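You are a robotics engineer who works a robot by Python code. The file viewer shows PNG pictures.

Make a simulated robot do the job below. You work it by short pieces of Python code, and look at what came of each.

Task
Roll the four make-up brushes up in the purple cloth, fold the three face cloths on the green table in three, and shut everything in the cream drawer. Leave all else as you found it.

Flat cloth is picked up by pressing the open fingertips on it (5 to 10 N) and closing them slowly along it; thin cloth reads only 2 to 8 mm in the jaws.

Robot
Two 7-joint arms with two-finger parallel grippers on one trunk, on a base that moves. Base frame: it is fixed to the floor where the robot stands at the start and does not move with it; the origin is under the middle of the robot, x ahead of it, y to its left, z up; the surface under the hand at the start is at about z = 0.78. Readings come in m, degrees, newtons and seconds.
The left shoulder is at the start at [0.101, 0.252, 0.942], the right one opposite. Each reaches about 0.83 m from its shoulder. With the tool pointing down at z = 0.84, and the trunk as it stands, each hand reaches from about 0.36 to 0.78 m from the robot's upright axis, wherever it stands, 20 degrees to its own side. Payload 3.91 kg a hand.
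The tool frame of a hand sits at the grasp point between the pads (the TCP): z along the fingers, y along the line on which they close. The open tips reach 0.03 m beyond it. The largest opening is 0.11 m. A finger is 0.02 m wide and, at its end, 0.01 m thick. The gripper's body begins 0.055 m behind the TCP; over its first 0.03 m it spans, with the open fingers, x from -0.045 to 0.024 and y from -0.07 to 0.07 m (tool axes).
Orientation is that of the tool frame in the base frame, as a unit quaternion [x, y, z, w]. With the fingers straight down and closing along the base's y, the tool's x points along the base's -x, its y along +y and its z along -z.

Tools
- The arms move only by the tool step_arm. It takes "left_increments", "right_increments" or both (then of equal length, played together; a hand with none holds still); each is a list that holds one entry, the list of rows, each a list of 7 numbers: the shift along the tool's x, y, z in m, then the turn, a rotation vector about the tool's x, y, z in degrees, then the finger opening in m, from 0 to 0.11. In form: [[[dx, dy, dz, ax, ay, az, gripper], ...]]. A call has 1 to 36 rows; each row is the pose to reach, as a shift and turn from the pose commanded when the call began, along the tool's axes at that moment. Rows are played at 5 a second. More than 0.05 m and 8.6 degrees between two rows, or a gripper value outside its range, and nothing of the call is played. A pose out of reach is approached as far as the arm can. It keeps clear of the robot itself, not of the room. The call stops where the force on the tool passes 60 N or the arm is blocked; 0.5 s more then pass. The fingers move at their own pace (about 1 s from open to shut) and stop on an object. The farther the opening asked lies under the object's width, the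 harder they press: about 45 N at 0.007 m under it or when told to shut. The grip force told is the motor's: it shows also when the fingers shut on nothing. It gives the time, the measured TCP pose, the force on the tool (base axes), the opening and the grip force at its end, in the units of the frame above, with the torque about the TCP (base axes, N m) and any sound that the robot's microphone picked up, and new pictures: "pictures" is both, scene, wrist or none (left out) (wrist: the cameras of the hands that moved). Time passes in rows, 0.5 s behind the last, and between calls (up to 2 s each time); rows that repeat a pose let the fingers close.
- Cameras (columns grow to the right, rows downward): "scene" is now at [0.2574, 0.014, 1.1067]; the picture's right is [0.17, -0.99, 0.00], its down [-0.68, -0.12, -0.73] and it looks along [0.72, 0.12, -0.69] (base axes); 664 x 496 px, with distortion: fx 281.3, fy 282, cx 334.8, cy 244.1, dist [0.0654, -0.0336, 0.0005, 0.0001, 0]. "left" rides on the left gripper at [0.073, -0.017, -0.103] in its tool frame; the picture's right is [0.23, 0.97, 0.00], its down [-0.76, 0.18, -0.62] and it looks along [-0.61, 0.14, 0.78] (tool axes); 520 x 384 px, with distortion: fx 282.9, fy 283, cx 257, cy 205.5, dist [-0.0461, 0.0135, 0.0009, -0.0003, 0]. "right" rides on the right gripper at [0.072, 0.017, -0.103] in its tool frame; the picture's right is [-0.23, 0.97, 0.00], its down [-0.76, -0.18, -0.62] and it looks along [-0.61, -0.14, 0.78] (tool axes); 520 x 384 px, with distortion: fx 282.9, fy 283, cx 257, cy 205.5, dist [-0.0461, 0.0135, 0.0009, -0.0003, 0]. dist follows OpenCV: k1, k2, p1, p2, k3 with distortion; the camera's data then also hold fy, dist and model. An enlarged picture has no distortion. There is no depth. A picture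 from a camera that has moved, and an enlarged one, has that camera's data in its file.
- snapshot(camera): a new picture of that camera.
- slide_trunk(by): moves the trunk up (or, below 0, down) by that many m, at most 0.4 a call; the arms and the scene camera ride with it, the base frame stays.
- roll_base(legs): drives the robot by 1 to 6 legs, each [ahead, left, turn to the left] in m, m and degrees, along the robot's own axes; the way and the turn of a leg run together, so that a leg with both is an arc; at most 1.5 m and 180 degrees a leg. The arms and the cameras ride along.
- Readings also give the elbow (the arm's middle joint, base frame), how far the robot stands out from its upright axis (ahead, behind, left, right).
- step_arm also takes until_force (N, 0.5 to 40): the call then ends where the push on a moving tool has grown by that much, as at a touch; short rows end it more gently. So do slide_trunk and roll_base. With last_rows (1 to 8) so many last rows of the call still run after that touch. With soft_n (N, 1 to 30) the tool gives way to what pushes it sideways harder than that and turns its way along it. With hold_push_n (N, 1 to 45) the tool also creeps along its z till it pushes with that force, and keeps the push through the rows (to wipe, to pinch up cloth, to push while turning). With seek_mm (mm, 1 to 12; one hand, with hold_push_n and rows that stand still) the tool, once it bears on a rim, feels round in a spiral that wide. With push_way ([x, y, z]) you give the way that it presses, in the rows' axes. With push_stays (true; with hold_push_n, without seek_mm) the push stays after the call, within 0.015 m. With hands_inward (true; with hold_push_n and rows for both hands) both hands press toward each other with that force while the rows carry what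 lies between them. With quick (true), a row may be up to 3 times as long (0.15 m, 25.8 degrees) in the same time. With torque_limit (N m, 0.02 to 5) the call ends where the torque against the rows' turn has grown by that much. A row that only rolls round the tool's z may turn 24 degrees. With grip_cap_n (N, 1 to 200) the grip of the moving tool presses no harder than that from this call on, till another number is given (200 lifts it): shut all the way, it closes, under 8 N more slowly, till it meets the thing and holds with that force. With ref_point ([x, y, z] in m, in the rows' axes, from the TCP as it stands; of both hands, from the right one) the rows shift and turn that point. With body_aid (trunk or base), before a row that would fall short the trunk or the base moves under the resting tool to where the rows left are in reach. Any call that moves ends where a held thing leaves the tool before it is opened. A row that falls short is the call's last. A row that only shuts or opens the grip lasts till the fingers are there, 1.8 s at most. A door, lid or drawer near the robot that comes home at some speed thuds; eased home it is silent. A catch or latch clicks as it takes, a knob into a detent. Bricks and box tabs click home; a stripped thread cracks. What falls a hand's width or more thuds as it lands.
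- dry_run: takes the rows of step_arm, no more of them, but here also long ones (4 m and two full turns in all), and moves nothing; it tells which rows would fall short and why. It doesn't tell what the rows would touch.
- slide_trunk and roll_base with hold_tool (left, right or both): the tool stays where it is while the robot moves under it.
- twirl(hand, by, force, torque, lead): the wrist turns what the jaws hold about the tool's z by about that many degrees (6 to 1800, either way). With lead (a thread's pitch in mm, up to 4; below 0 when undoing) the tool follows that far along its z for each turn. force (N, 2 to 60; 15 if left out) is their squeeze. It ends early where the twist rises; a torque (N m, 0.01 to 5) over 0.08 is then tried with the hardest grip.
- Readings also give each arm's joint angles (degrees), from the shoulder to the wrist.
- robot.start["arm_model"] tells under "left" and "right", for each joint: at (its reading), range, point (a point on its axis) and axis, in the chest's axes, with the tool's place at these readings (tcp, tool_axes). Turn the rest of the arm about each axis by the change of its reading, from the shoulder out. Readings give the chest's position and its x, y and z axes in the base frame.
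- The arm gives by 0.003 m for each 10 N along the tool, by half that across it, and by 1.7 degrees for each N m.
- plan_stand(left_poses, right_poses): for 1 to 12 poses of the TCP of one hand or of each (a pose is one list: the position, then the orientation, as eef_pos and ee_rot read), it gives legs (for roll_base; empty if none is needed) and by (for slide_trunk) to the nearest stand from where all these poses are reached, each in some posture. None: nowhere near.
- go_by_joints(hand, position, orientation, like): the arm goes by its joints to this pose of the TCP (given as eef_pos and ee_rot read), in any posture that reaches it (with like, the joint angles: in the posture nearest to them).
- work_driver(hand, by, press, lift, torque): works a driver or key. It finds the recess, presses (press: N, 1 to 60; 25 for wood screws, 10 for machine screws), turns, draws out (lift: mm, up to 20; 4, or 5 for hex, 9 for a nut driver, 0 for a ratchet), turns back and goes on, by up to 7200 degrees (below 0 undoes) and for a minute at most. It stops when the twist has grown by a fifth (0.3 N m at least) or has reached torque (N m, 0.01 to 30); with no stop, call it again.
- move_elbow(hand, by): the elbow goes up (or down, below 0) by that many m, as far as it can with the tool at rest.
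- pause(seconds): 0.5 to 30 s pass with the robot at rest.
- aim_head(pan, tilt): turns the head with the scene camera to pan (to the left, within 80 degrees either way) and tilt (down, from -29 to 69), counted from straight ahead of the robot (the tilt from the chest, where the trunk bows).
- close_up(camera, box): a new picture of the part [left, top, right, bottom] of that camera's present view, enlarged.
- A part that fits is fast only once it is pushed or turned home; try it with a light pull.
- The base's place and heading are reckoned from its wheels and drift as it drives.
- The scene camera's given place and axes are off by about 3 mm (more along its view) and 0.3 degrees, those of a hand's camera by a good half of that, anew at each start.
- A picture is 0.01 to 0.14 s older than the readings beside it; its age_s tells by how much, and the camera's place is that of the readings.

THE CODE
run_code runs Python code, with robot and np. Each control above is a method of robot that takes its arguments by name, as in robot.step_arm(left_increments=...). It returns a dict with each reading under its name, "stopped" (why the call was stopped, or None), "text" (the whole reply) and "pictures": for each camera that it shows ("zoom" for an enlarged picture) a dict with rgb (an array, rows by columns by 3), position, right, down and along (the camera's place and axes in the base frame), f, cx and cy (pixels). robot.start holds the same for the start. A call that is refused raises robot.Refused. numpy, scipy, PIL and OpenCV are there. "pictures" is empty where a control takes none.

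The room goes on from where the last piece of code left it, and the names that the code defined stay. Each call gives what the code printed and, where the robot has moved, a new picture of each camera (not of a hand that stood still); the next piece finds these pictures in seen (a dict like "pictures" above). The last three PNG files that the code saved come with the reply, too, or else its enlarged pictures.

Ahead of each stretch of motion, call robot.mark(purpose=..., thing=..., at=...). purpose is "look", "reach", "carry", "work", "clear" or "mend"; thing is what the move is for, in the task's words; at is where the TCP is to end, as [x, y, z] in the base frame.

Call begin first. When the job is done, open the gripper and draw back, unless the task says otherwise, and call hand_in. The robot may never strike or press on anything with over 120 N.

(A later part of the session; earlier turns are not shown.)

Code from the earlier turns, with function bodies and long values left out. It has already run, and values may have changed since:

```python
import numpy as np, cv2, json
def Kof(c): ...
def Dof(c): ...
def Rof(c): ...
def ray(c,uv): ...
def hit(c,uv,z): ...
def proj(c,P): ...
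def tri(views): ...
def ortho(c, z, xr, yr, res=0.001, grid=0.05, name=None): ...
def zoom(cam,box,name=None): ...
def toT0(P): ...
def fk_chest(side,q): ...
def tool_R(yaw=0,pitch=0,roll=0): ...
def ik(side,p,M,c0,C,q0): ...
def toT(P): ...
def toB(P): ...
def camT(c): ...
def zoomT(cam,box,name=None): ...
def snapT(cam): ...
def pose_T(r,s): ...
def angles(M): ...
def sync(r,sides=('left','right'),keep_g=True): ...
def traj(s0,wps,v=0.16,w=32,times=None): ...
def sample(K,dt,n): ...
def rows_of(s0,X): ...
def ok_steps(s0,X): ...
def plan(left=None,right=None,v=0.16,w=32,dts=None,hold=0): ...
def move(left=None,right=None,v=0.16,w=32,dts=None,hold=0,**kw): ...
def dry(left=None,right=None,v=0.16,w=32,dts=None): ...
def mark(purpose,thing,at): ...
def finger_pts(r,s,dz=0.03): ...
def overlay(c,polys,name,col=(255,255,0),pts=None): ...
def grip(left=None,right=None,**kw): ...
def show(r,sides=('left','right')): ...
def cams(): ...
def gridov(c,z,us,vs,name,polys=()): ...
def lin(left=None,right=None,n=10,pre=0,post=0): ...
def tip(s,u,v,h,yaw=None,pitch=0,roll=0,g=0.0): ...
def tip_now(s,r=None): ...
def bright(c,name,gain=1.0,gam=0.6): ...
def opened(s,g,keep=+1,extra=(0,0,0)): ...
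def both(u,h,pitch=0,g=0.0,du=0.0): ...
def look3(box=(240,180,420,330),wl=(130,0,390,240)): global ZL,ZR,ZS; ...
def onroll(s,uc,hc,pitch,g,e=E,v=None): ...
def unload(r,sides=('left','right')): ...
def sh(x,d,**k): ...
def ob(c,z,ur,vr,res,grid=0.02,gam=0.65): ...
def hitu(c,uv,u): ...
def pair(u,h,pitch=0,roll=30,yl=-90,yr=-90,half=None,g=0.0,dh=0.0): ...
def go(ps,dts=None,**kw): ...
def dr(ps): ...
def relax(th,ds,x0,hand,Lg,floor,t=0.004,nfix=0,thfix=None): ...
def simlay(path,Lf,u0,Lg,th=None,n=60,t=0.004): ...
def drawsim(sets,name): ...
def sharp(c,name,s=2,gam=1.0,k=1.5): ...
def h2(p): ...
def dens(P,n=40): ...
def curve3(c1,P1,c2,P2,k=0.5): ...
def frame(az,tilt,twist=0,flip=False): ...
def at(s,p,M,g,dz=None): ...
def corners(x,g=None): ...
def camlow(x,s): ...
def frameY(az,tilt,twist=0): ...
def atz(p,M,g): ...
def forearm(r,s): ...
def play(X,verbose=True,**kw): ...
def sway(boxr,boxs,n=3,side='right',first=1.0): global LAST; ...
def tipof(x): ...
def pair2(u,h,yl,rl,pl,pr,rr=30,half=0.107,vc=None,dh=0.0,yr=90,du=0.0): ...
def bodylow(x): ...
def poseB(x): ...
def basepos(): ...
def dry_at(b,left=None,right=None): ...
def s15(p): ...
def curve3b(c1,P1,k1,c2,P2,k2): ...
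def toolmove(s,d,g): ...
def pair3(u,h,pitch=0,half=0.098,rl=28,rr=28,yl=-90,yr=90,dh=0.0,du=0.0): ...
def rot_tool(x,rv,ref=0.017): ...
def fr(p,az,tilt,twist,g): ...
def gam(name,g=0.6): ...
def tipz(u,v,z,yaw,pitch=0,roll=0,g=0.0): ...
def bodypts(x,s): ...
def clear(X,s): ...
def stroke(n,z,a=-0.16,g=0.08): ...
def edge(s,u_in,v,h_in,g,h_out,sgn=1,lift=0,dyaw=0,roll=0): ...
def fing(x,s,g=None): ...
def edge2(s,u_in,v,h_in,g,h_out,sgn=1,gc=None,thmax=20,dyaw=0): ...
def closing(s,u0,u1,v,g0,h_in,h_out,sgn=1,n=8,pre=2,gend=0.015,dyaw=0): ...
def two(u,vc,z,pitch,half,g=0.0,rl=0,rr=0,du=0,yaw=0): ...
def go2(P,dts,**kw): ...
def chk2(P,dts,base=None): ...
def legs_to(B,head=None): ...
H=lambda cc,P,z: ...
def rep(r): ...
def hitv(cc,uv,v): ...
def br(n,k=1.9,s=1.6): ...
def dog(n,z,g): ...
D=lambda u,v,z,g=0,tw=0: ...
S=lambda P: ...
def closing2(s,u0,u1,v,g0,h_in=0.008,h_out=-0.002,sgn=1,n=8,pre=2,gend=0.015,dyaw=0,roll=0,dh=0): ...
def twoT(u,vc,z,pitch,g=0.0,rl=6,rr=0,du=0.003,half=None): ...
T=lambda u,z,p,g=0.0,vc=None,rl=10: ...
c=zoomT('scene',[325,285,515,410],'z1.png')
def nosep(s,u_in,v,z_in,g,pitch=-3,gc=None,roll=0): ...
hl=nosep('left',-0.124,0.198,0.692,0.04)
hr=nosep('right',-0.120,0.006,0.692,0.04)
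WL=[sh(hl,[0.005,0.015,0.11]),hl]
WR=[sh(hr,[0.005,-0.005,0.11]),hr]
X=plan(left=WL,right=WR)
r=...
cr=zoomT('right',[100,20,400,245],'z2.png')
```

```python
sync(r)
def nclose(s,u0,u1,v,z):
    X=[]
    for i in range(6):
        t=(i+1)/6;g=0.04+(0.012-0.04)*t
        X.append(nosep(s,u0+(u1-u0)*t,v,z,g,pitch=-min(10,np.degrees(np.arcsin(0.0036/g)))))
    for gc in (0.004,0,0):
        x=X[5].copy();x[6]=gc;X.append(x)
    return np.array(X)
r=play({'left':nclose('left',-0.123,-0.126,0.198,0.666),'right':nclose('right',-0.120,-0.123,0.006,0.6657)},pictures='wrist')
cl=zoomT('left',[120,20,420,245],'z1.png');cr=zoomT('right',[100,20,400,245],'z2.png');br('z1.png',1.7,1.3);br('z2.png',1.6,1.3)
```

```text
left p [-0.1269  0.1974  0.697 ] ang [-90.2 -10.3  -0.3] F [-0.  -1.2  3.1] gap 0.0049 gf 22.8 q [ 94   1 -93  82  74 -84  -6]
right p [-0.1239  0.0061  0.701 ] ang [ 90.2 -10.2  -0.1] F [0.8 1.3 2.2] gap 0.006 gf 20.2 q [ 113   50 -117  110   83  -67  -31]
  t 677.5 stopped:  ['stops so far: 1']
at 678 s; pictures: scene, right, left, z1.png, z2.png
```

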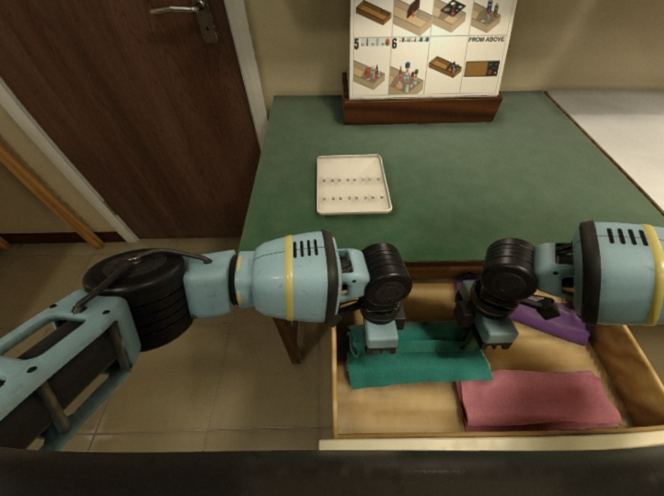

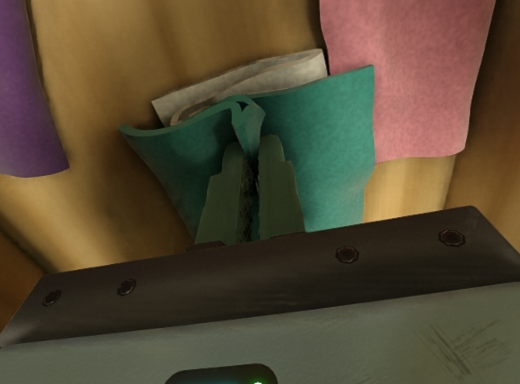

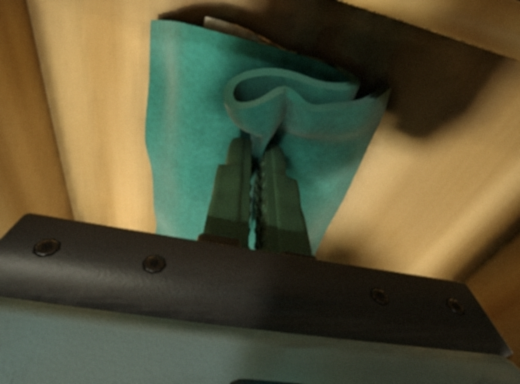

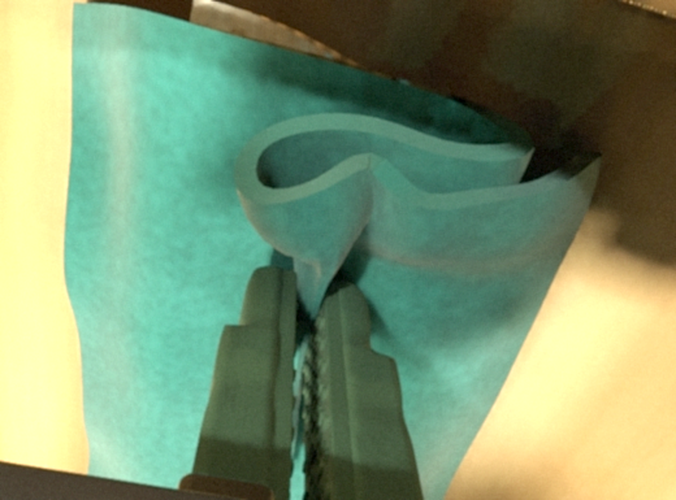

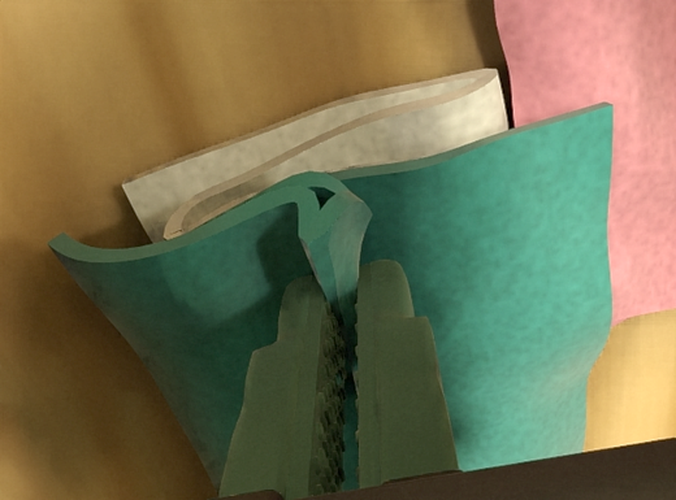

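```python
def NP(uL,uR,z,pitch,g=0.0): return (tipz(uL,0.197,z,-90,pitch,0,g),tipz(uR,0.007,z+0.0045,90,pitch,0,g))
P=[NP(-0.138,-0.134,0.677,-6),NP(-0.162,-0.156,0.677,-3),NP(-0.180,-0.172,0.672,-3)]
dts=[0.5,0.6,0.6]
chk2(P,dts)
r=go2(P,dts,pictures='both')
cl=zoomT('left',[120,20,420,245],'z1.png');cr=zoomT('right',[100,20,400,245],'z2.png');br('z1.png',1.7,1.3);br('z2.png',1.6,1.3)
c=zoomT('scene',[325,285,515,410],'z3.png');br('z3.png',1.4,1.6)
```

```text
{'table': 0.04, 'front': 0.031, 'wallR': 0.404, 'wallL': 0.041, 'back': 0.085, 'lowbody': 0.743} {'table': 0.038, 'front': 0.04, 'wallR': 0.17, 'wallL': 0.211, 'back': 0.082, 'lowbody': 0.748}
9 rows; every row is in reach
left p [-0.1779  0.1968  0.701 ] ang [-90.   -3.2   0.2] F [ 0.3 -0.4  1. ] gap 0.0048 gf 22.5 q [ 93   2 -97  96  65 -85   8]
right p [-0.1709  0.0071  0.7062] ang [90.1 -3.4 -0. ] F [0.4 1.1 0.5] gap 0.0059 gf 19.5 q [ 113   57 -120  124   68  -65  -18]
  t 679.8 stopped:  ['stops so far: 1']
at 680 s; pictures: scene, right, left, z1.png, z2.png, z3.png
```

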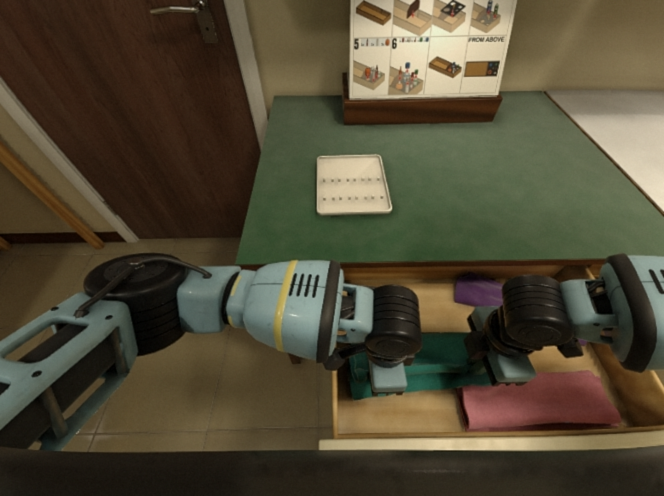

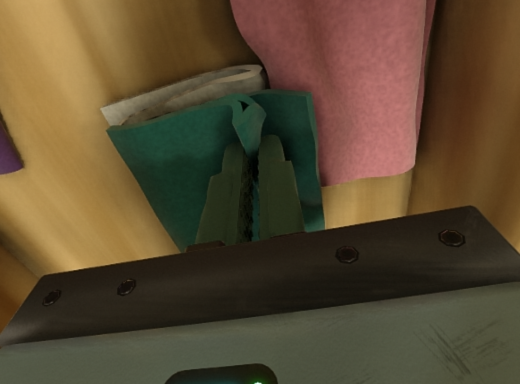

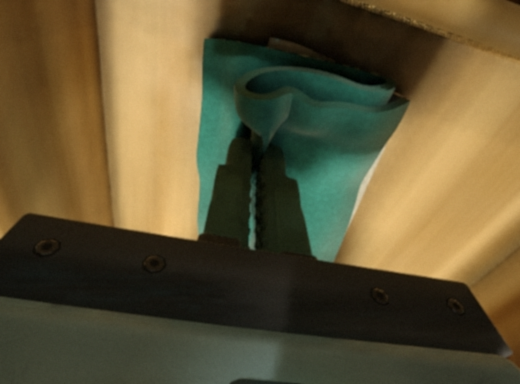

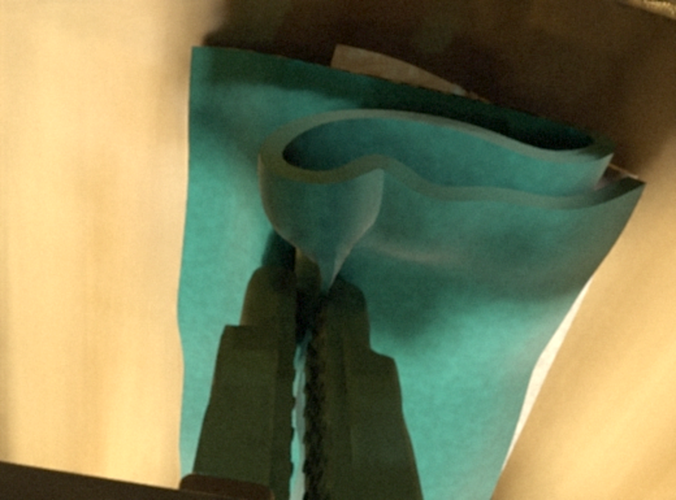

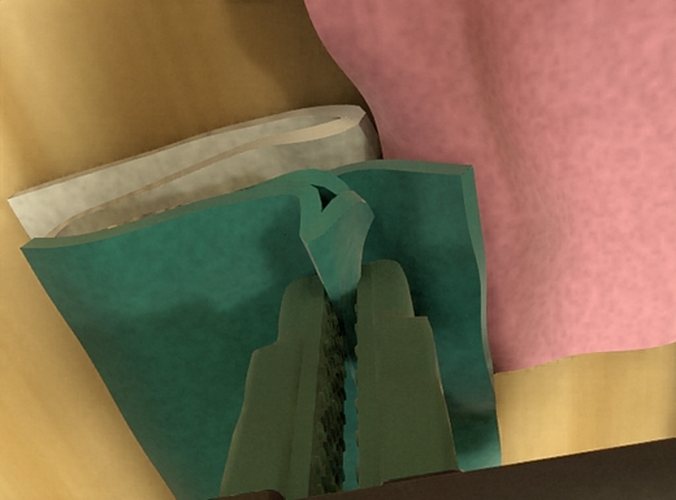

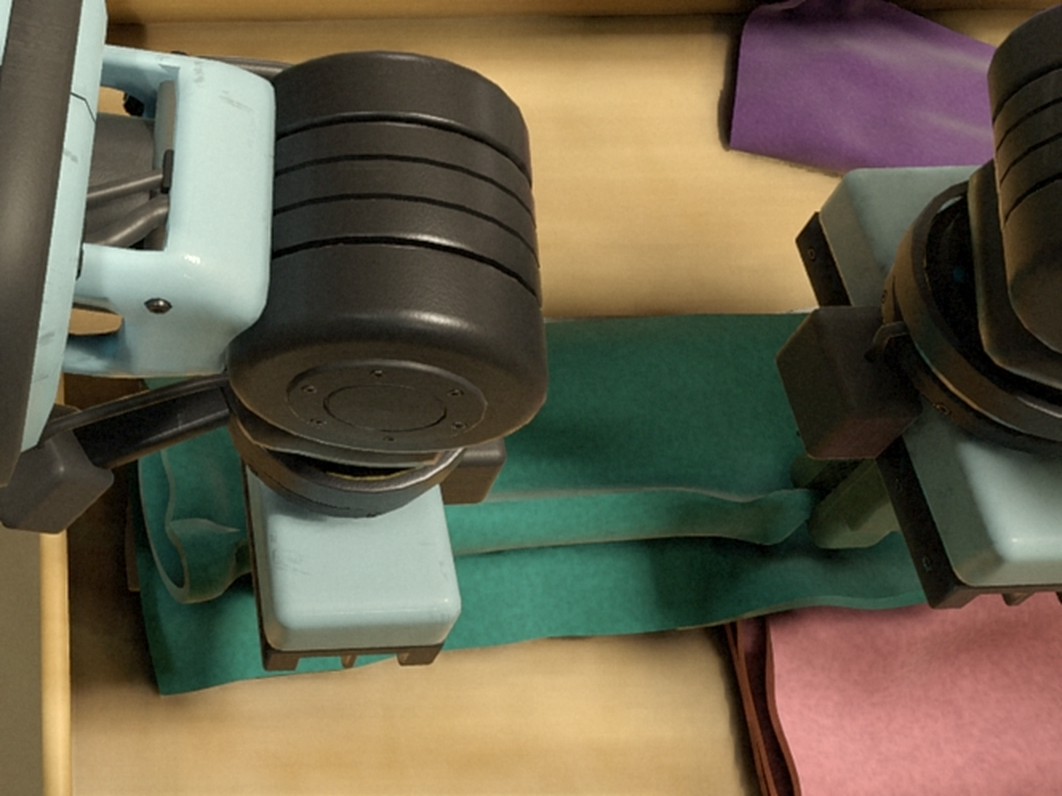

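```python
print('L edge',H(cl,np.array([[191,48],[180,280],[182,450]])/1.3,0.657),'nose',H(cl,np.array([[258,165]])/1.3,0.675),'fold2',H(cl,np.array([[612,155]])/1.3,0.672),'top edge',H(cl,np.array([[644,182],[560,330]])/1.3,0.675))
print('R edge',H(cr,np.array([[470,167],[487,270],[498,440]])/1.3,0.668),'top edge',H(cr,np.array([[22,248],[110,380]])/1.3,0.678),'white',H(cr,np.array([[10,200],[365,110]])/1.3,0.655))
print('scene edge',H(c,np.array([[162,693],[480,643],[700,625],[900,608]])/1.6,0.657),'nose',H(c,np.array([[180,600],[480,552],[680,535]])/1.6,0.672),'far',H(c,np.array([[560,320],[780,313]])/1.6,0.672))
```

```text
L edge [[-0.217, 0.244, 0.657], [-0.214, 0.19, 0.657], [-0.207, 0.129, 0.657]] nose [[-0.198, 0.229, 0.675]] fold2 [[-0.128, 0.248, 0.672]] top edge [[-0.121, 0.245, 0.675], [-0.121, 0.209, 0.675]]
R edge [[-0.206, -0.019, 0.668], [-0.207, 0.007, 0.668], [-0.206, 0.064, 0.668]] top edge [[-0.107, -0.029, 0.678], [-0.109, 0.008, 0.678]] white [[-0.097, -0.034, 0.655], [-0.186, -0.033, 0.655]]
scene edge [[-0.218, 0.236, 0.657], [-0.206, 0.129, 0.657], [-0.203, 0.054, 0.657], [-0.199, -0.015, 0.657]] nose [[-0.193, 0.229, 0.672], [-0.181, 0.127, 0.672], [-0.178, 0.059, 0.672]] far [[-0.103, 0.083, 0.672], [-0.102, 0.002, 0.672]]
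at 680 s; pictures: none, as the robot has not moved
```

```python
P=[NP(-0.176,-0.168,0.688,-4),NP(-0.190,-0.182,0.688,-5),NP(-0.197,-0.190,0.678,-6)]
dts=[0.5,0.5,0.5]
chk2(P,dts)
r=go2(P,dts,pictures='wrist')
cl=zoomT('left',[120,20,420,245],'z1.png');cr=zoomT('right',[100,20,400,245],'z2.png');br('z1.png',1.7,1.3);br('z2.png',1.6,1.3)
```

```text
{'table': 0.095, 'front': 0.023, 'wallR': 0.404, 'wallL': 0.043, 'back': 0.138, 'lowbody': 0.755} {'table': 0.088, 'front': 0.031, 'wallR': 0.173, 'wallL': 0.211, 'back': 0.131, 'lowbody': 0.76}
8 rows; every row is in reach
left p [-0.1942  0.197   0.7073] ang [-90.   -5.9   0.1] F [ 0.3 -0.6  0.4] gap 0.0048 gf 22.1 q [ 93   2 -97  98  68 -86  10]
right p [-0.1867  0.0069  0.712 ] ang [90.2 -6.   0.1] F [0.4 1.1 0.2] gap 0.0059 gf 18.6 q [ 113   58 -120  126   70  -66  -19]
  t 681.6 stopped:  ['stops so far: 1']
at 682 s; pictures: scene, right, left, z1.png, z2.png
```

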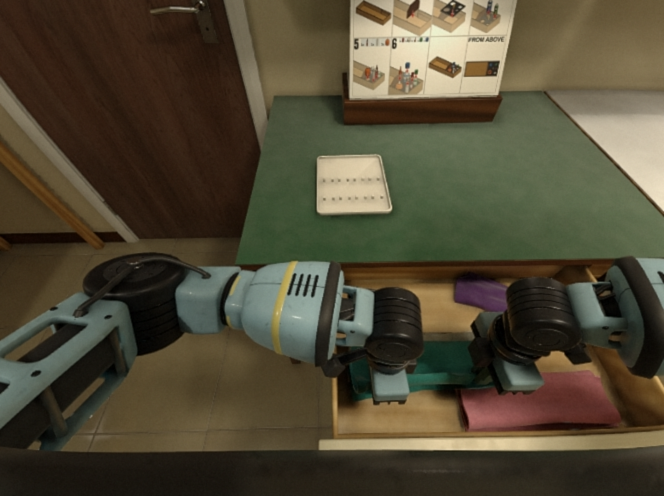

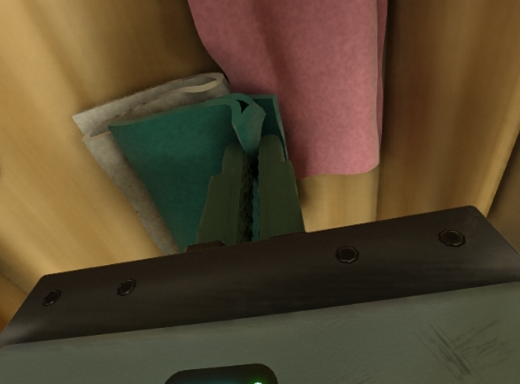

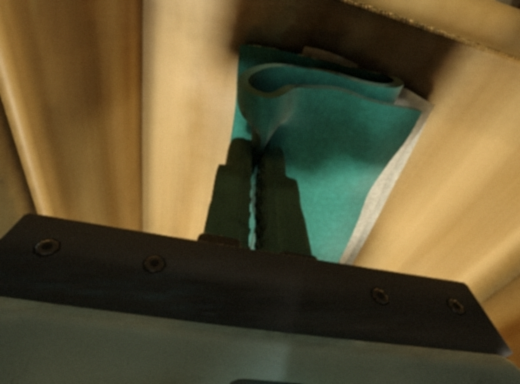

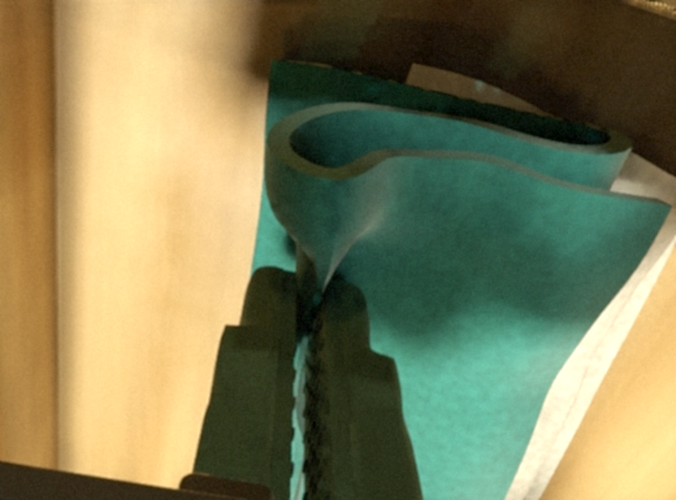

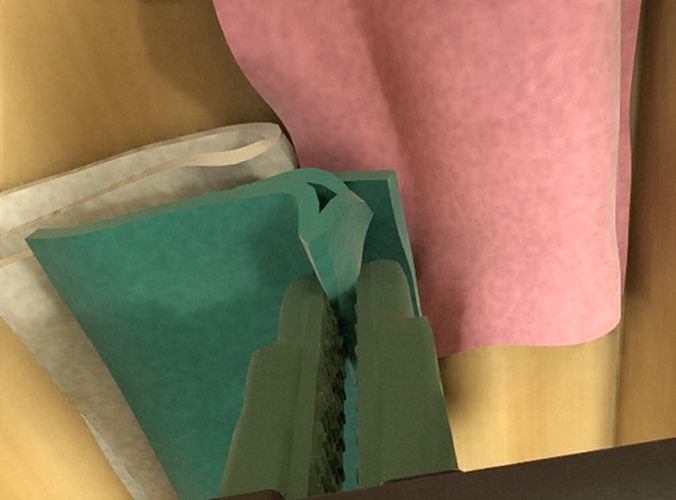

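```python
def NP2(uL,uR,z,pitch,g,vL=0.197,vR=0.007): return (tipz(uL,vL,z,-90,pitch,0,g),tipz(uR,vR,z+0.0045,90,pitch,0,g))
P=[NP2(-0.199,-0.192,0.673,-7,0.0),NP2(-0.210,-0.204,0.676,-10,0.03),NP2(-0.213,-0.208,0.70,-10,0.042),NP2(-0.19,-0.19,0.78,-5,0.044,0.215,0.0),NP2(-0.12,-0.12,0.86,0,0.046,0.33,-0.03)]
dts=[0.3,0.5,0.4,0.6,0.8]
chk2(P,dts)
mark('clear','teal face cloth',P[-1][0])
r=go2(P,dts,pictures='both')
c=zoomT('scene',[325,265,645,455],'z1.png');br('z1.png',1.4,2)
```

```text
{'table': 0.11, 'front': 0.02, 'wallR': 0.404, 'wallL': 0.042, 'back': 0.154, 'lowbody': 0.747} {'table': 0.104, 'front': 0.027, 'wallR': 0.171, 'wallL': 0.211, 'back': 0.148, 'lowbody': 0.751}
15 rows; every row is in reach
left p [-0.1203  0.3294  0.8898] ang [-89.8   0.2  -0. ] F [-0.3  0.5  0.2] gap 0.0449 gf 0.0 q [ 110   25  -80  119   84 -100    4]
right p [-0.119  -0.03    0.8942] ang [90.2 -0.3  0. ] F [ 0.2  0.4 -0.2] gap 0.0447 gf 0.0 q [ 137   66 -108  126   93  -83  -33]
  t 685.1 stopped:  ['stops so far: 1']
at 685 s; pictures: scene, right, left, z1.png
```

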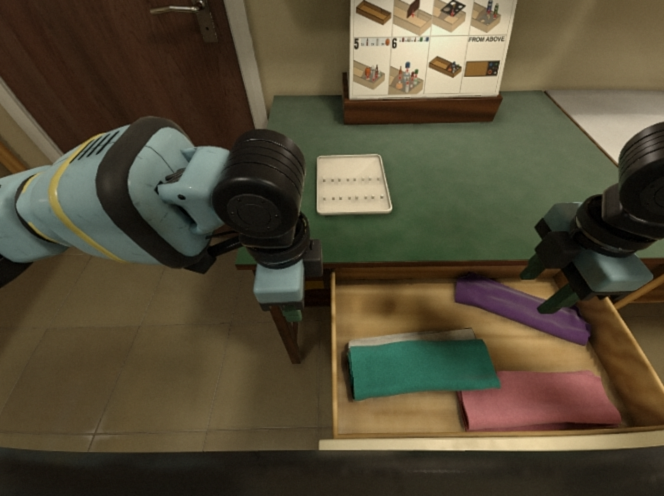

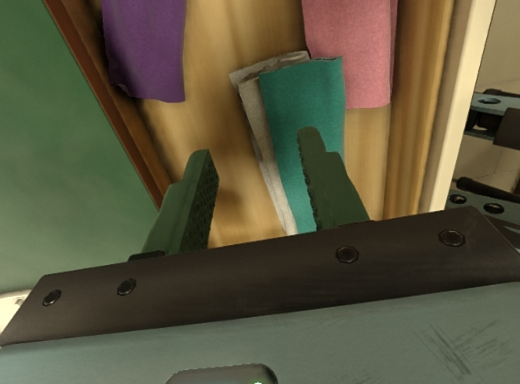

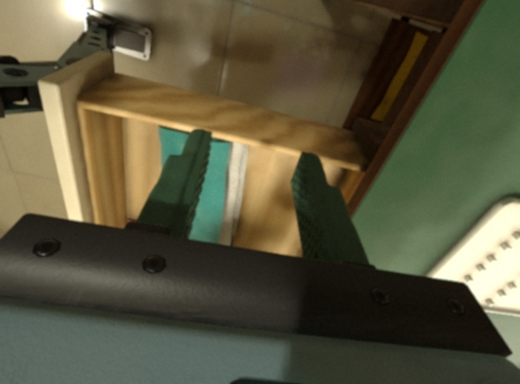

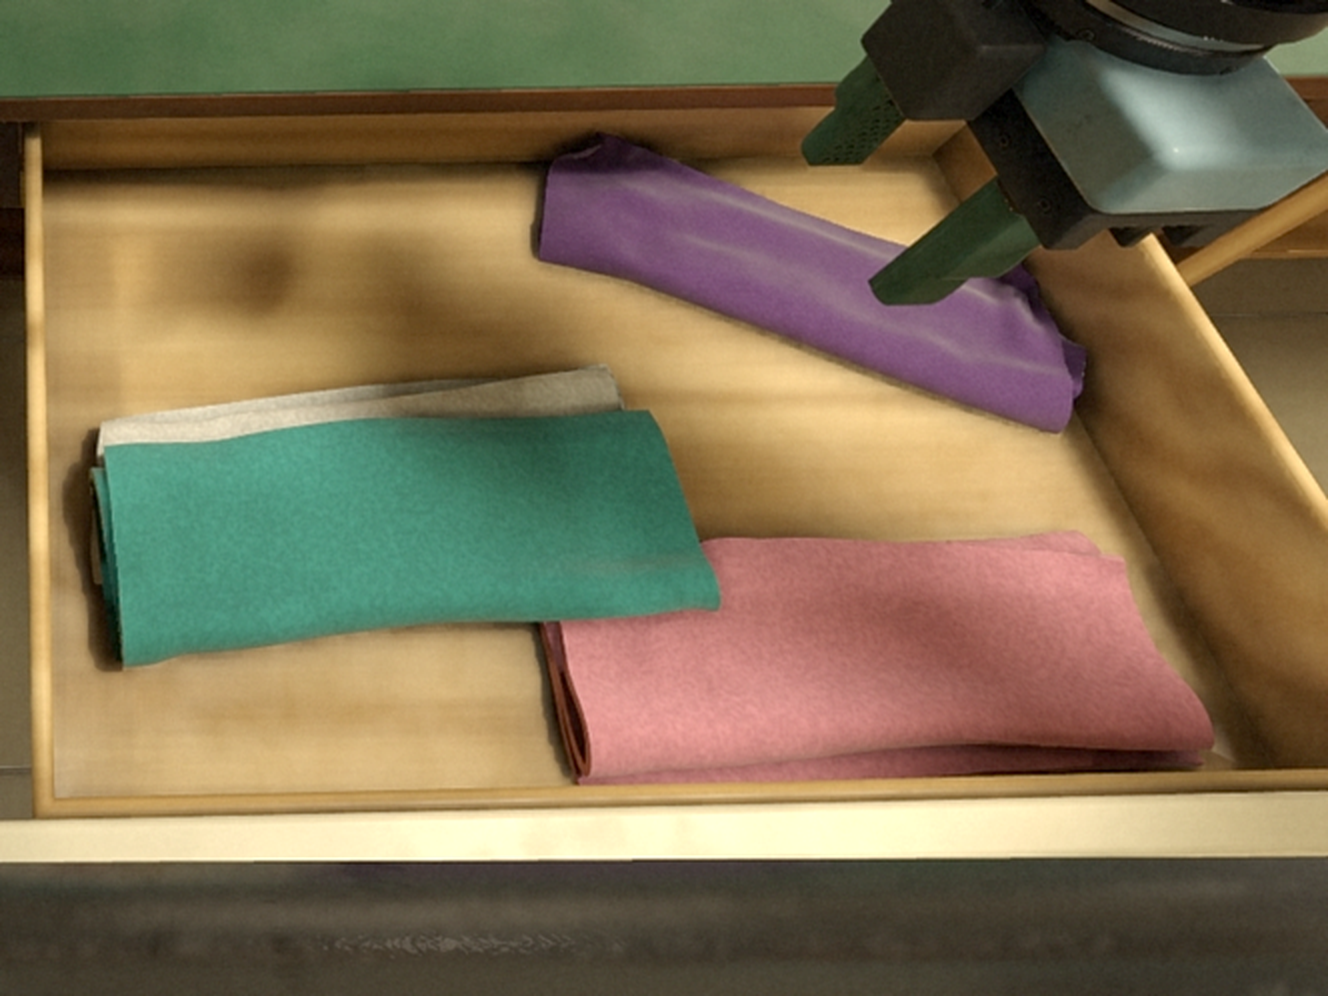

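```python
print('teal',H(c,np.array([[106,447],[370,420],[648,411],[718,607],[400,627],[124,665]])/2,0.672))
print('white far',H(c,np.array([[100,423],[370,388],[607,366]])/2,0.655))
print('pink',H(c,np.array([[710,540],[900,540],[1070,533],[1124,560],[1213,745],[900,750],[585,777]])/2,0.658))
cr=zoomT('right',[210,20,410,170],'z1.png');br('z1.png',1.7,1.9)
c2=zoomT('scene',[335,335,385,410],'z2.png');br('z2.png',1.5,1.4)
c3=zoomT('scene',[440,345,540,440],'z3.png');br('z3.png',1.5,1.4)
```

```text
teal [[-0.128, 0.237, 0.672], [-0.118, 0.107, 0.672], [-0.118, -0.03, 0.672], [-0.206, -0.03, 0.672], [-0.21, 0.113, 0.672], [-0.221, 0.235, 0.672]]
white far [[-0.11, 0.238, 0.655], [-0.096, 0.099, 0.655], [-0.088, -0.026, 0.655]]
pink [[-0.175, -0.045, 0.658], [-0.177, -0.134, 0.658], [-0.176, -0.216, 0.658], [-0.189, -0.235, 0.658], [-0.263, -0.229, 0.658], [-0.261, -0.094, 0.658], [-0.266, 0.043, 0.658]]
at 685 s; pictures: z1.png, z2.png, z3.png
```

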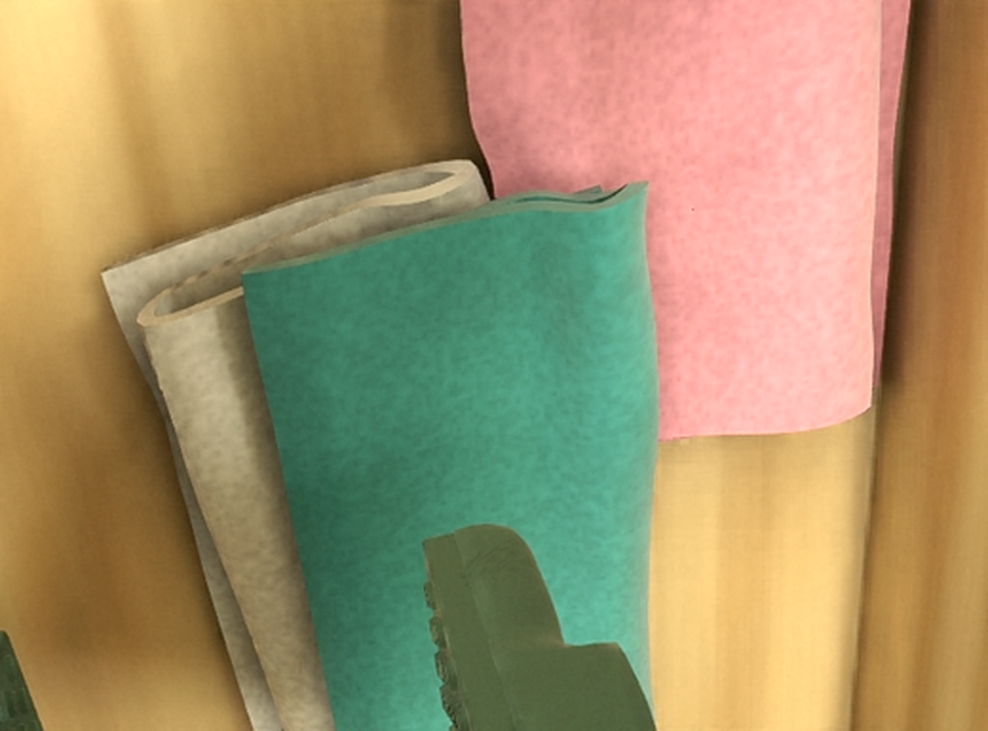

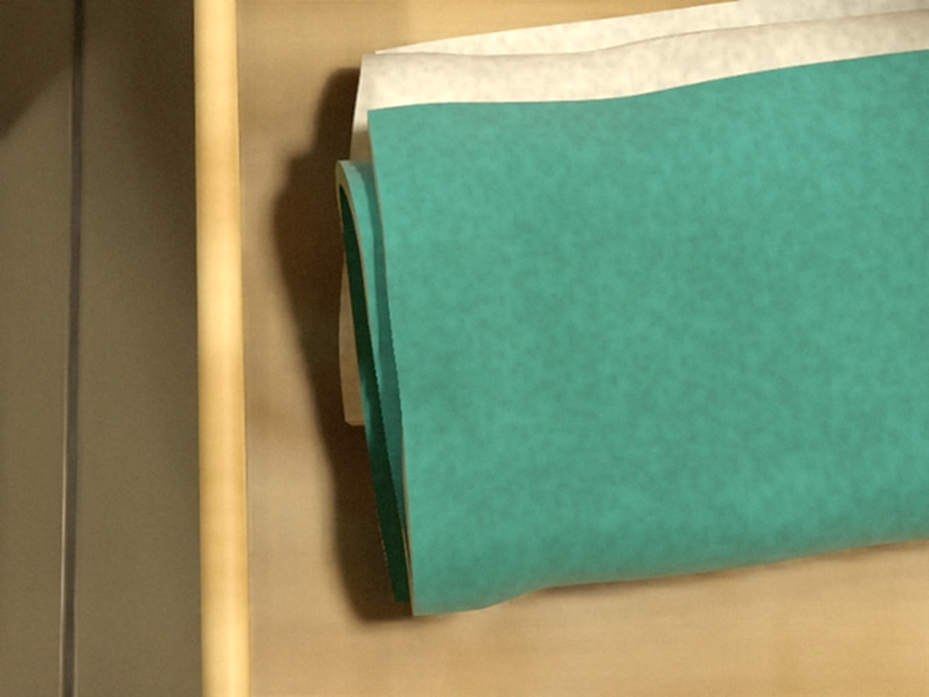

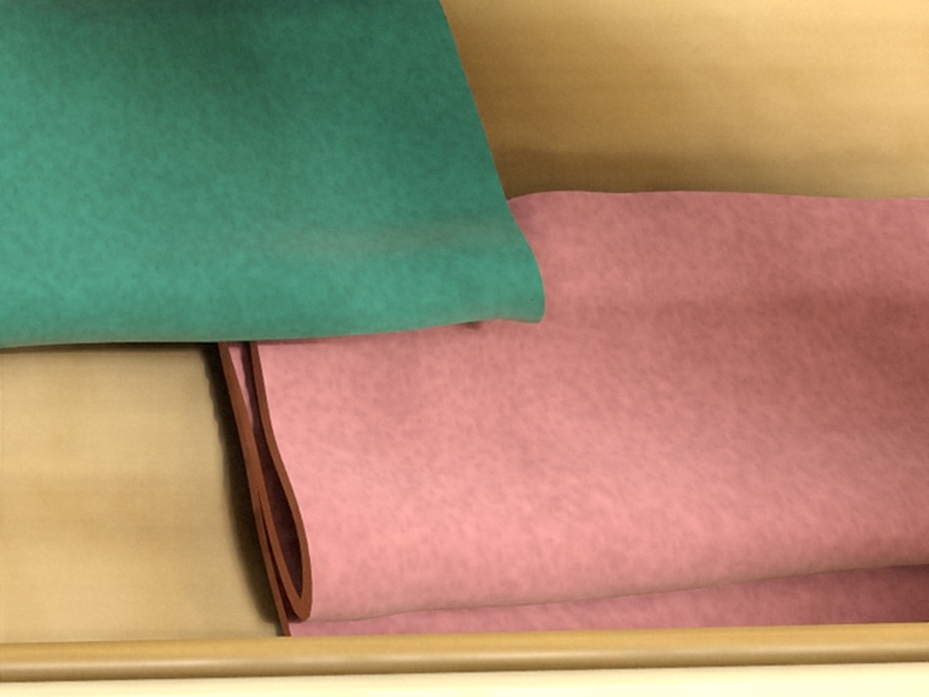

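```python
def pushp(u,z,az,tilt,v=0.01): return atz([u,v,z],frame(az,tilt,-90),0.0)
print(pushp(-0.33,0.724,15,52))
for B in [(-0.64,0.284),(-0.67,0.284),(-0.70,0.284)]:
    for az,tilt in [(25,58),(10,55)]:
        W=[tipz(-0.30,-0.01,0.83,90,25,5,0.02),pushp(-0.335,0.77,az,tilt-5),pushp(-0.328,0.724,az,tilt),pushp(-0.012,0.724,az,tilt)]
        print(B,az,tilt,end=' ')
        d=np.r_[basepos()-np.array(B),0]
        dry(right=[sh(x,d) for x in W])
```

```text
[ -0.3528   0.0039   0.7425 113.5197  49.5666  18.3287   0.    ]
(-0.64, 0.284) 25 58 24 rows; right hand would fall short: row 4, 5, 6, 7, 8, 9, 10, 11, 12, 13, 14, 15, 16, 17 (row 4: joint 4 at its end (1 is at the shoulder); short by 0.018 m and 5.0 degrees; another posture of the arm reaches the last pose; with body_aid the robot looks for a place from which the rows are in reach)
(-0.64, 0.284) 10 55 22 rows; right hand would fall short: row 4, 5, 6, 7, 8, 9, 10, 11, 12, 13, 14, 15, 16 (row 4: joint 4 at its end (1 is at the shoulder); short by 0.018 m and 5.0 degrees; another posture of the arm reaches the last pose; with body_aid the robot looks for a place from which the rows are in reach)
(-0.67, 0.284) 25 58 24 rows; right hand would fall short: row 4, 5, 6, 7, 8, 9, 10, 11, 12, 13, 14, 15, 16 (row 4: joint 4 at its end (1 is at the shoulder); short by 0.004 m and 1.0 degrees; another posture of the arm reaches the last pose; with body_aid the robot looks for a place from which the rows are in reach)
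(-0.67, 0.284) 10 55 22 rows; right hand would fall short: row 5, 6, 7, 8, 9, 10, 11, 12, 13, 14, 15 (row 5: joint 4 at its end (1 is at the shoulder); short by 0.018 m and 7.0 degrees; another posture of the arm reaches the last pose; with body_aid the robot looks for a place from which the rows are in reach)
(-0.7, 0.284) 25 58 24 rows; right hand would fall short: row 6, 7, 8, 9, 10, 11, 12, 13, 14, 15 (row 6: joint 4 at its end (1 is at the shoulder); short by 0.011 m and 5.0 degrees; another posture of the arm reaches the last pose; with body_aid the robot looks for a place from which the rows are in reach)
(-0.7, 0.284) 10 55 22 rows; right hand would fall short: row 6, 7, 8, 9, 10, 11, 12, 13 (row 6: joint 4 at its end (1 is at the shoulder); short by 0.016 m and 6.0 degrees; another posture of the arm reaches the last pose; with body_aid the robot looks for a place from which the rows are in reach)
at 685 s; pictures: scene
```

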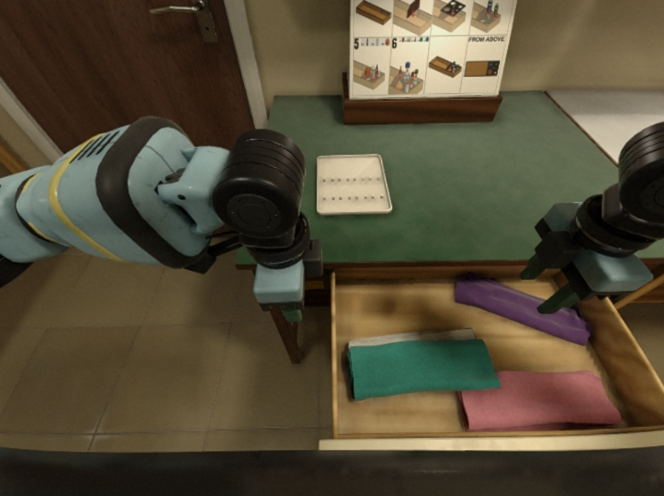

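```python
def PP(u,z,pitch,roll,v=-0.05,g=0.0): return tipz(u,v,z+0.0045,90,pitch,roll,g)
def wr(x):
    M=tool_R(*x[3:6]);w=x[:3]-M[:,2]*0.19;return w.round(3),round(float(np.linalg.norm(w-np.array([-0.423,0.03,1.085]))),3)
for v,ro in [(-0.05,42),(-0.07,42),(-0.10,38)]:
    W=[PP(-0.2,0.85,3,25,v=v-0.04,g=0.03),PP(-0.315,0.80,10,ro,v=v-0.01),PP(-0.335,0.755,14,ro,v=v),PP(-0.328,0.726,15,ro,v=v),PP(-0.17,0.726,28,ro-4,v=v),PP(-0.012,0.724,42,ro-12,v=v)]
    print(v,ro,[wr(x)[1] for x in W]);dry(right=W)
    print(clear(plan(right=W[:4])['right'],'right'),clear([W[-1]],'right')['table'])
```

```text
-0.05 42 [0.302, 0.273, 0.281, 0.299, 0.321, 0.377]
23 rows; every row is in reach
{'table': 0.121, 'front': 0.012, 'wallR': 0.083, 'wallL': 0.307, 'back': 0.173, 'lowbody': 0.746} 0.015
-0.07 42 [0.316, 0.29, 0.297, 0.314, 0.333, 0.386]
23 rows; every row is in reach
{'table': 0.121, 'front': 0.012, 'wallR': 0.073, 'wallL': 0.313, 'back': 0.173, 'lowbody': 0.746} 0.015
-0.1 38 [0.339, 0.303, 0.307, 0.323, 0.342, 0.393]
23 rows; every row is in reach
{'table': 0.12, 'front': 0.012, 'wallR': 0.067, 'wallL': 0.313, 'back': 0.173, 'lowbody': 0.756} 0.016
at 685 s; pictures: scene
```

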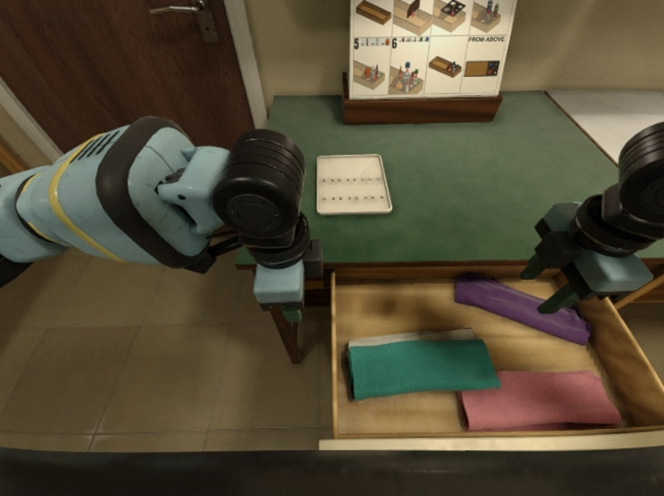

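```python
c1=zoomT('scene',[440,262,510,320],'z1.png');br('z1.png',2.0,1.4)
c2=zoomT('scene',[540,290,610,360],'z2.png');br('z2.png',2.0,1.4)
cr=zoomT('right',[80,0,220,120],'z3.png');br('z3.png',2.2,1.6)
```

```text
at 685 s; pictures: z1.png, z2.png, z3.png
```

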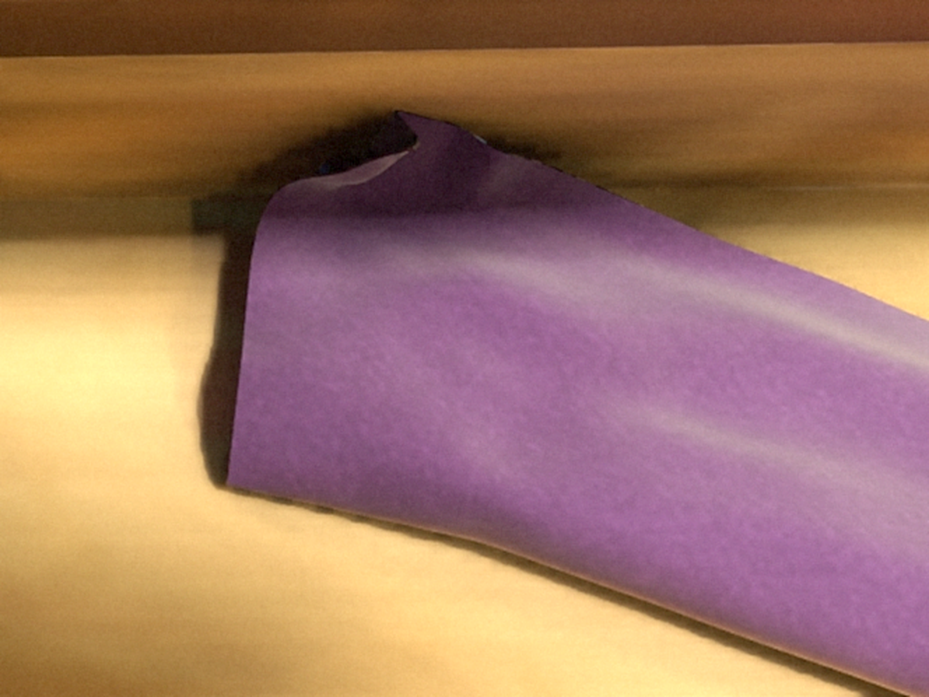

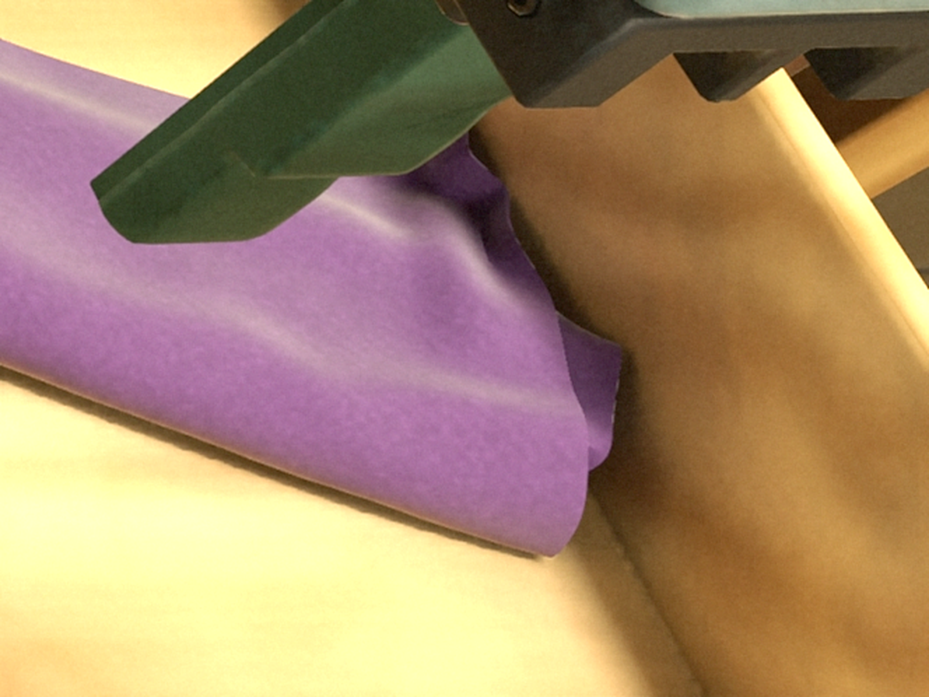

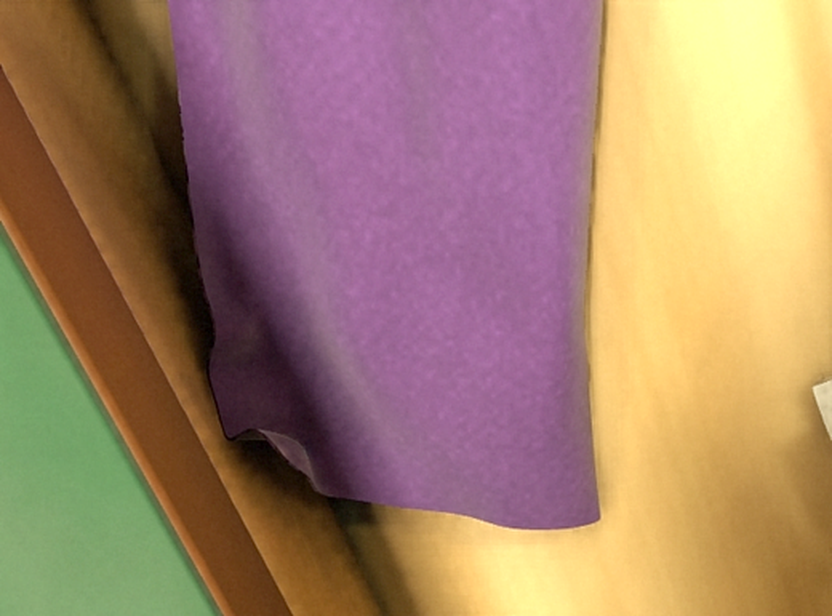

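```python
v=-0.06;ro=42
W=[PP(-0.2,0.85,3,25,v=v-0.04,g=0.03),PP(-0.315,0.80,10,ro,v=v-0.01),PP(-0.336,0.757,14,ro,v=v),PP(-0.328,0.728,15,ro,v=v)]
mark('reach','cream drawer',W[-1])
r=move(right=W,pictures='both')
print(forearm(r,'right'))
```

```text
right p [-0.3355 -0.0797  0.7537] ang [90.1 14.6 41.8] F [0.2 0.3 0. ] gap 0.0 gf 32.3 q [ 126  128 -137  134  106  -46 -101]
  t 688.0 stopped:  ['stops so far: 1']
(array([-0.648, -0.245,  1.045]), array([-0.383, -0.202,  0.891]), np.float64(0.399))
at 688 s; pictures: scene, right
```

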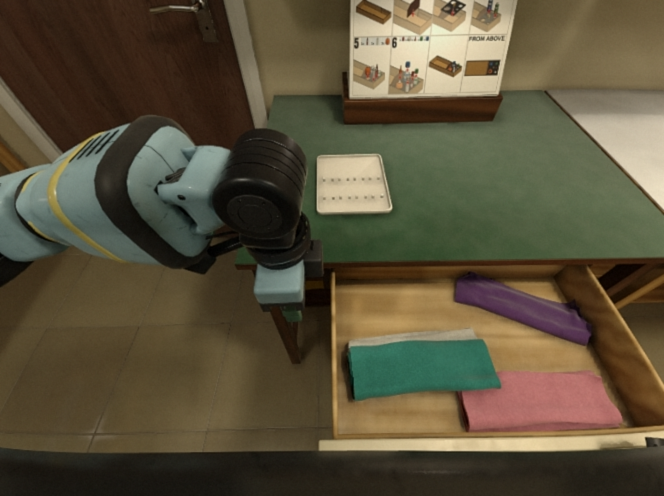

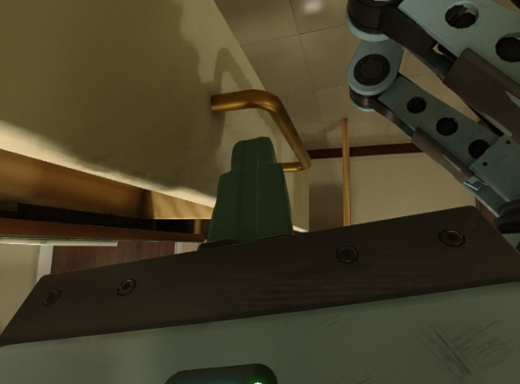

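```python
W=[PP(-0.305,0.728,16,42,v=v),PP(-0.17,0.727,28,38,v=v),PP(-0.065,0.725,39,32,v=v),PP(-0.04,0.724,41,31,v=v)]
dts=[0.9,1.6,1.2,0.7]
dry(right=W,dts=dts)
mark('work','cream drawer',PP(-0.011,0.724,42,30,v=v))
r=move(right=W,dts=dts,pictures='both')
print(r['text'])
```

```text
22 rows; every row is in reach
!! off right [-0.0052 -0.0024  0.0015]
right p [-0.0649 -0.0741  0.7494] ang [89.5 40.6 30.8] F [-12.5  -3.6   7. ] gap 0.0 gf 31.9 q [  97   81 -105  118   24  -13    2]
  t 692.7 stopped:  ['stops so far: 1']
time_s: 692.7
left_eef_pos: [0.3229, 0.3698, 0.89]
left_ee_rot: [0.635, 0.772, 0.003, 0.001]
left_force: [0.0, 0.4, 0.2]
left_wrist_torque: [-0.05, 0.0, 0.0]
left_finger_gap: 0.0449
left_finger_force: 0.2
left_joint angles: [110.1, 24.8, -79.7, 118.6, 83.9, -99.8, 4.2]
left_elbow: [0.2578, 0.6669, 1.031]
right_eef_pos: [0.4544, -0.0163, 0.7494]
right_ee_rot: [-0.635, 0.65, -0.019, 0.417]
right_force: [-11.6, -5.9, 7.0]
right_wrist_torque: [-0.1, 0.03, -0.19]
right_finger_gap: 0.0
right_finger_force: 31.9
right_joint angles: [97.0, 80.9, -105.2, 117.5, 24.2, -13.0, 1.7]
right_elbow: [0.174, -0.3, 1.0441]
right joints allow a turn about the tool's z of: [290.0, -220.0]
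trunk travel left (down, up): [-0.349, 0.166]
robot x, y, heading: [-0.0632, 0.2488, 9.3]
stands out: [0.49, 0.31, 0.43, 0.64]
chest position: [-0.0076, 0.2539, 1.0946]
chest axes: [[0.848, 0.1382, -0.5116], [-0.1608, 0.987, 0.0], [0.505, 0.0823, 0.8592]]
head pan, tilt: [0.0, 52.0]
stops so far: 1
at 693 s; pictures: scene, right
```

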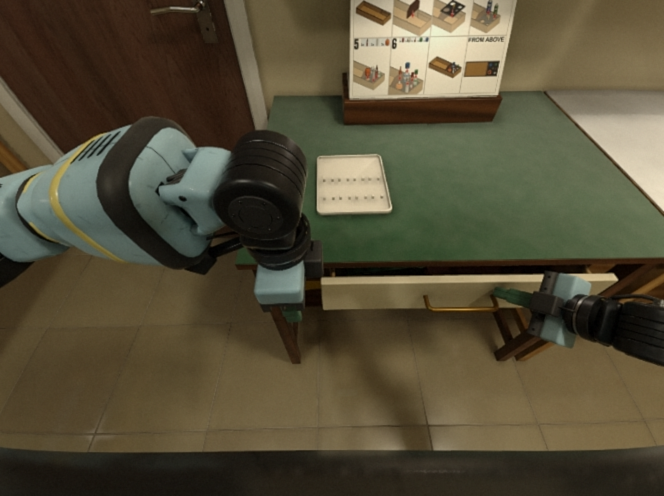

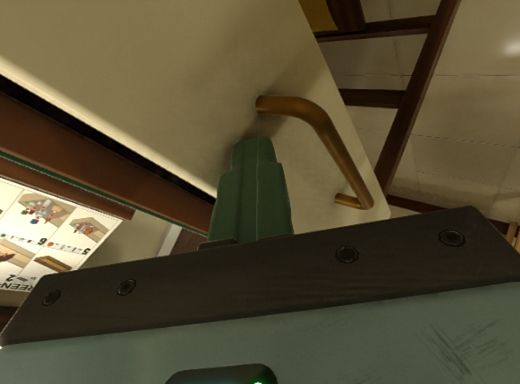

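```python
r=play(lin(right=PP(0.002,0.725,42,30,v=v),n=12,post=1),until_force=9,pictures='both')
print(tip_now('right'),r['stopped'],[k for k in r if 'sound' in k or 'hear' in k],r['right_force'])
c=zoomT('scene',[300,235,460,340],'z1.png');br('z1.png',1.5,1.3)
```

```text
right p [-0.0294 -0.0737  0.749 ] ang [89.4 41.4 29.6] F [-4.7 -0.9  2.5] gap 0.0 gf 32.0 q [ 103   76 -110  113   26  -14    2]
  t 695.8 stopped: stopped in row 13 (right hand): the force on the tool changed by as much as was asked; the commanded pose now  ['heard: thud', 'stops so far: 1']
[-0.0095 -0.0626 -0.0561] stopped in row 13 (right hand): the force on the tool changed by as much as was asked; the commanded pose now lies on the row's line, as far along as the tool got ['heard'] [-4.4, -1.8, 2.5]
at 696 s; pictures: scene, right, z1.png
```

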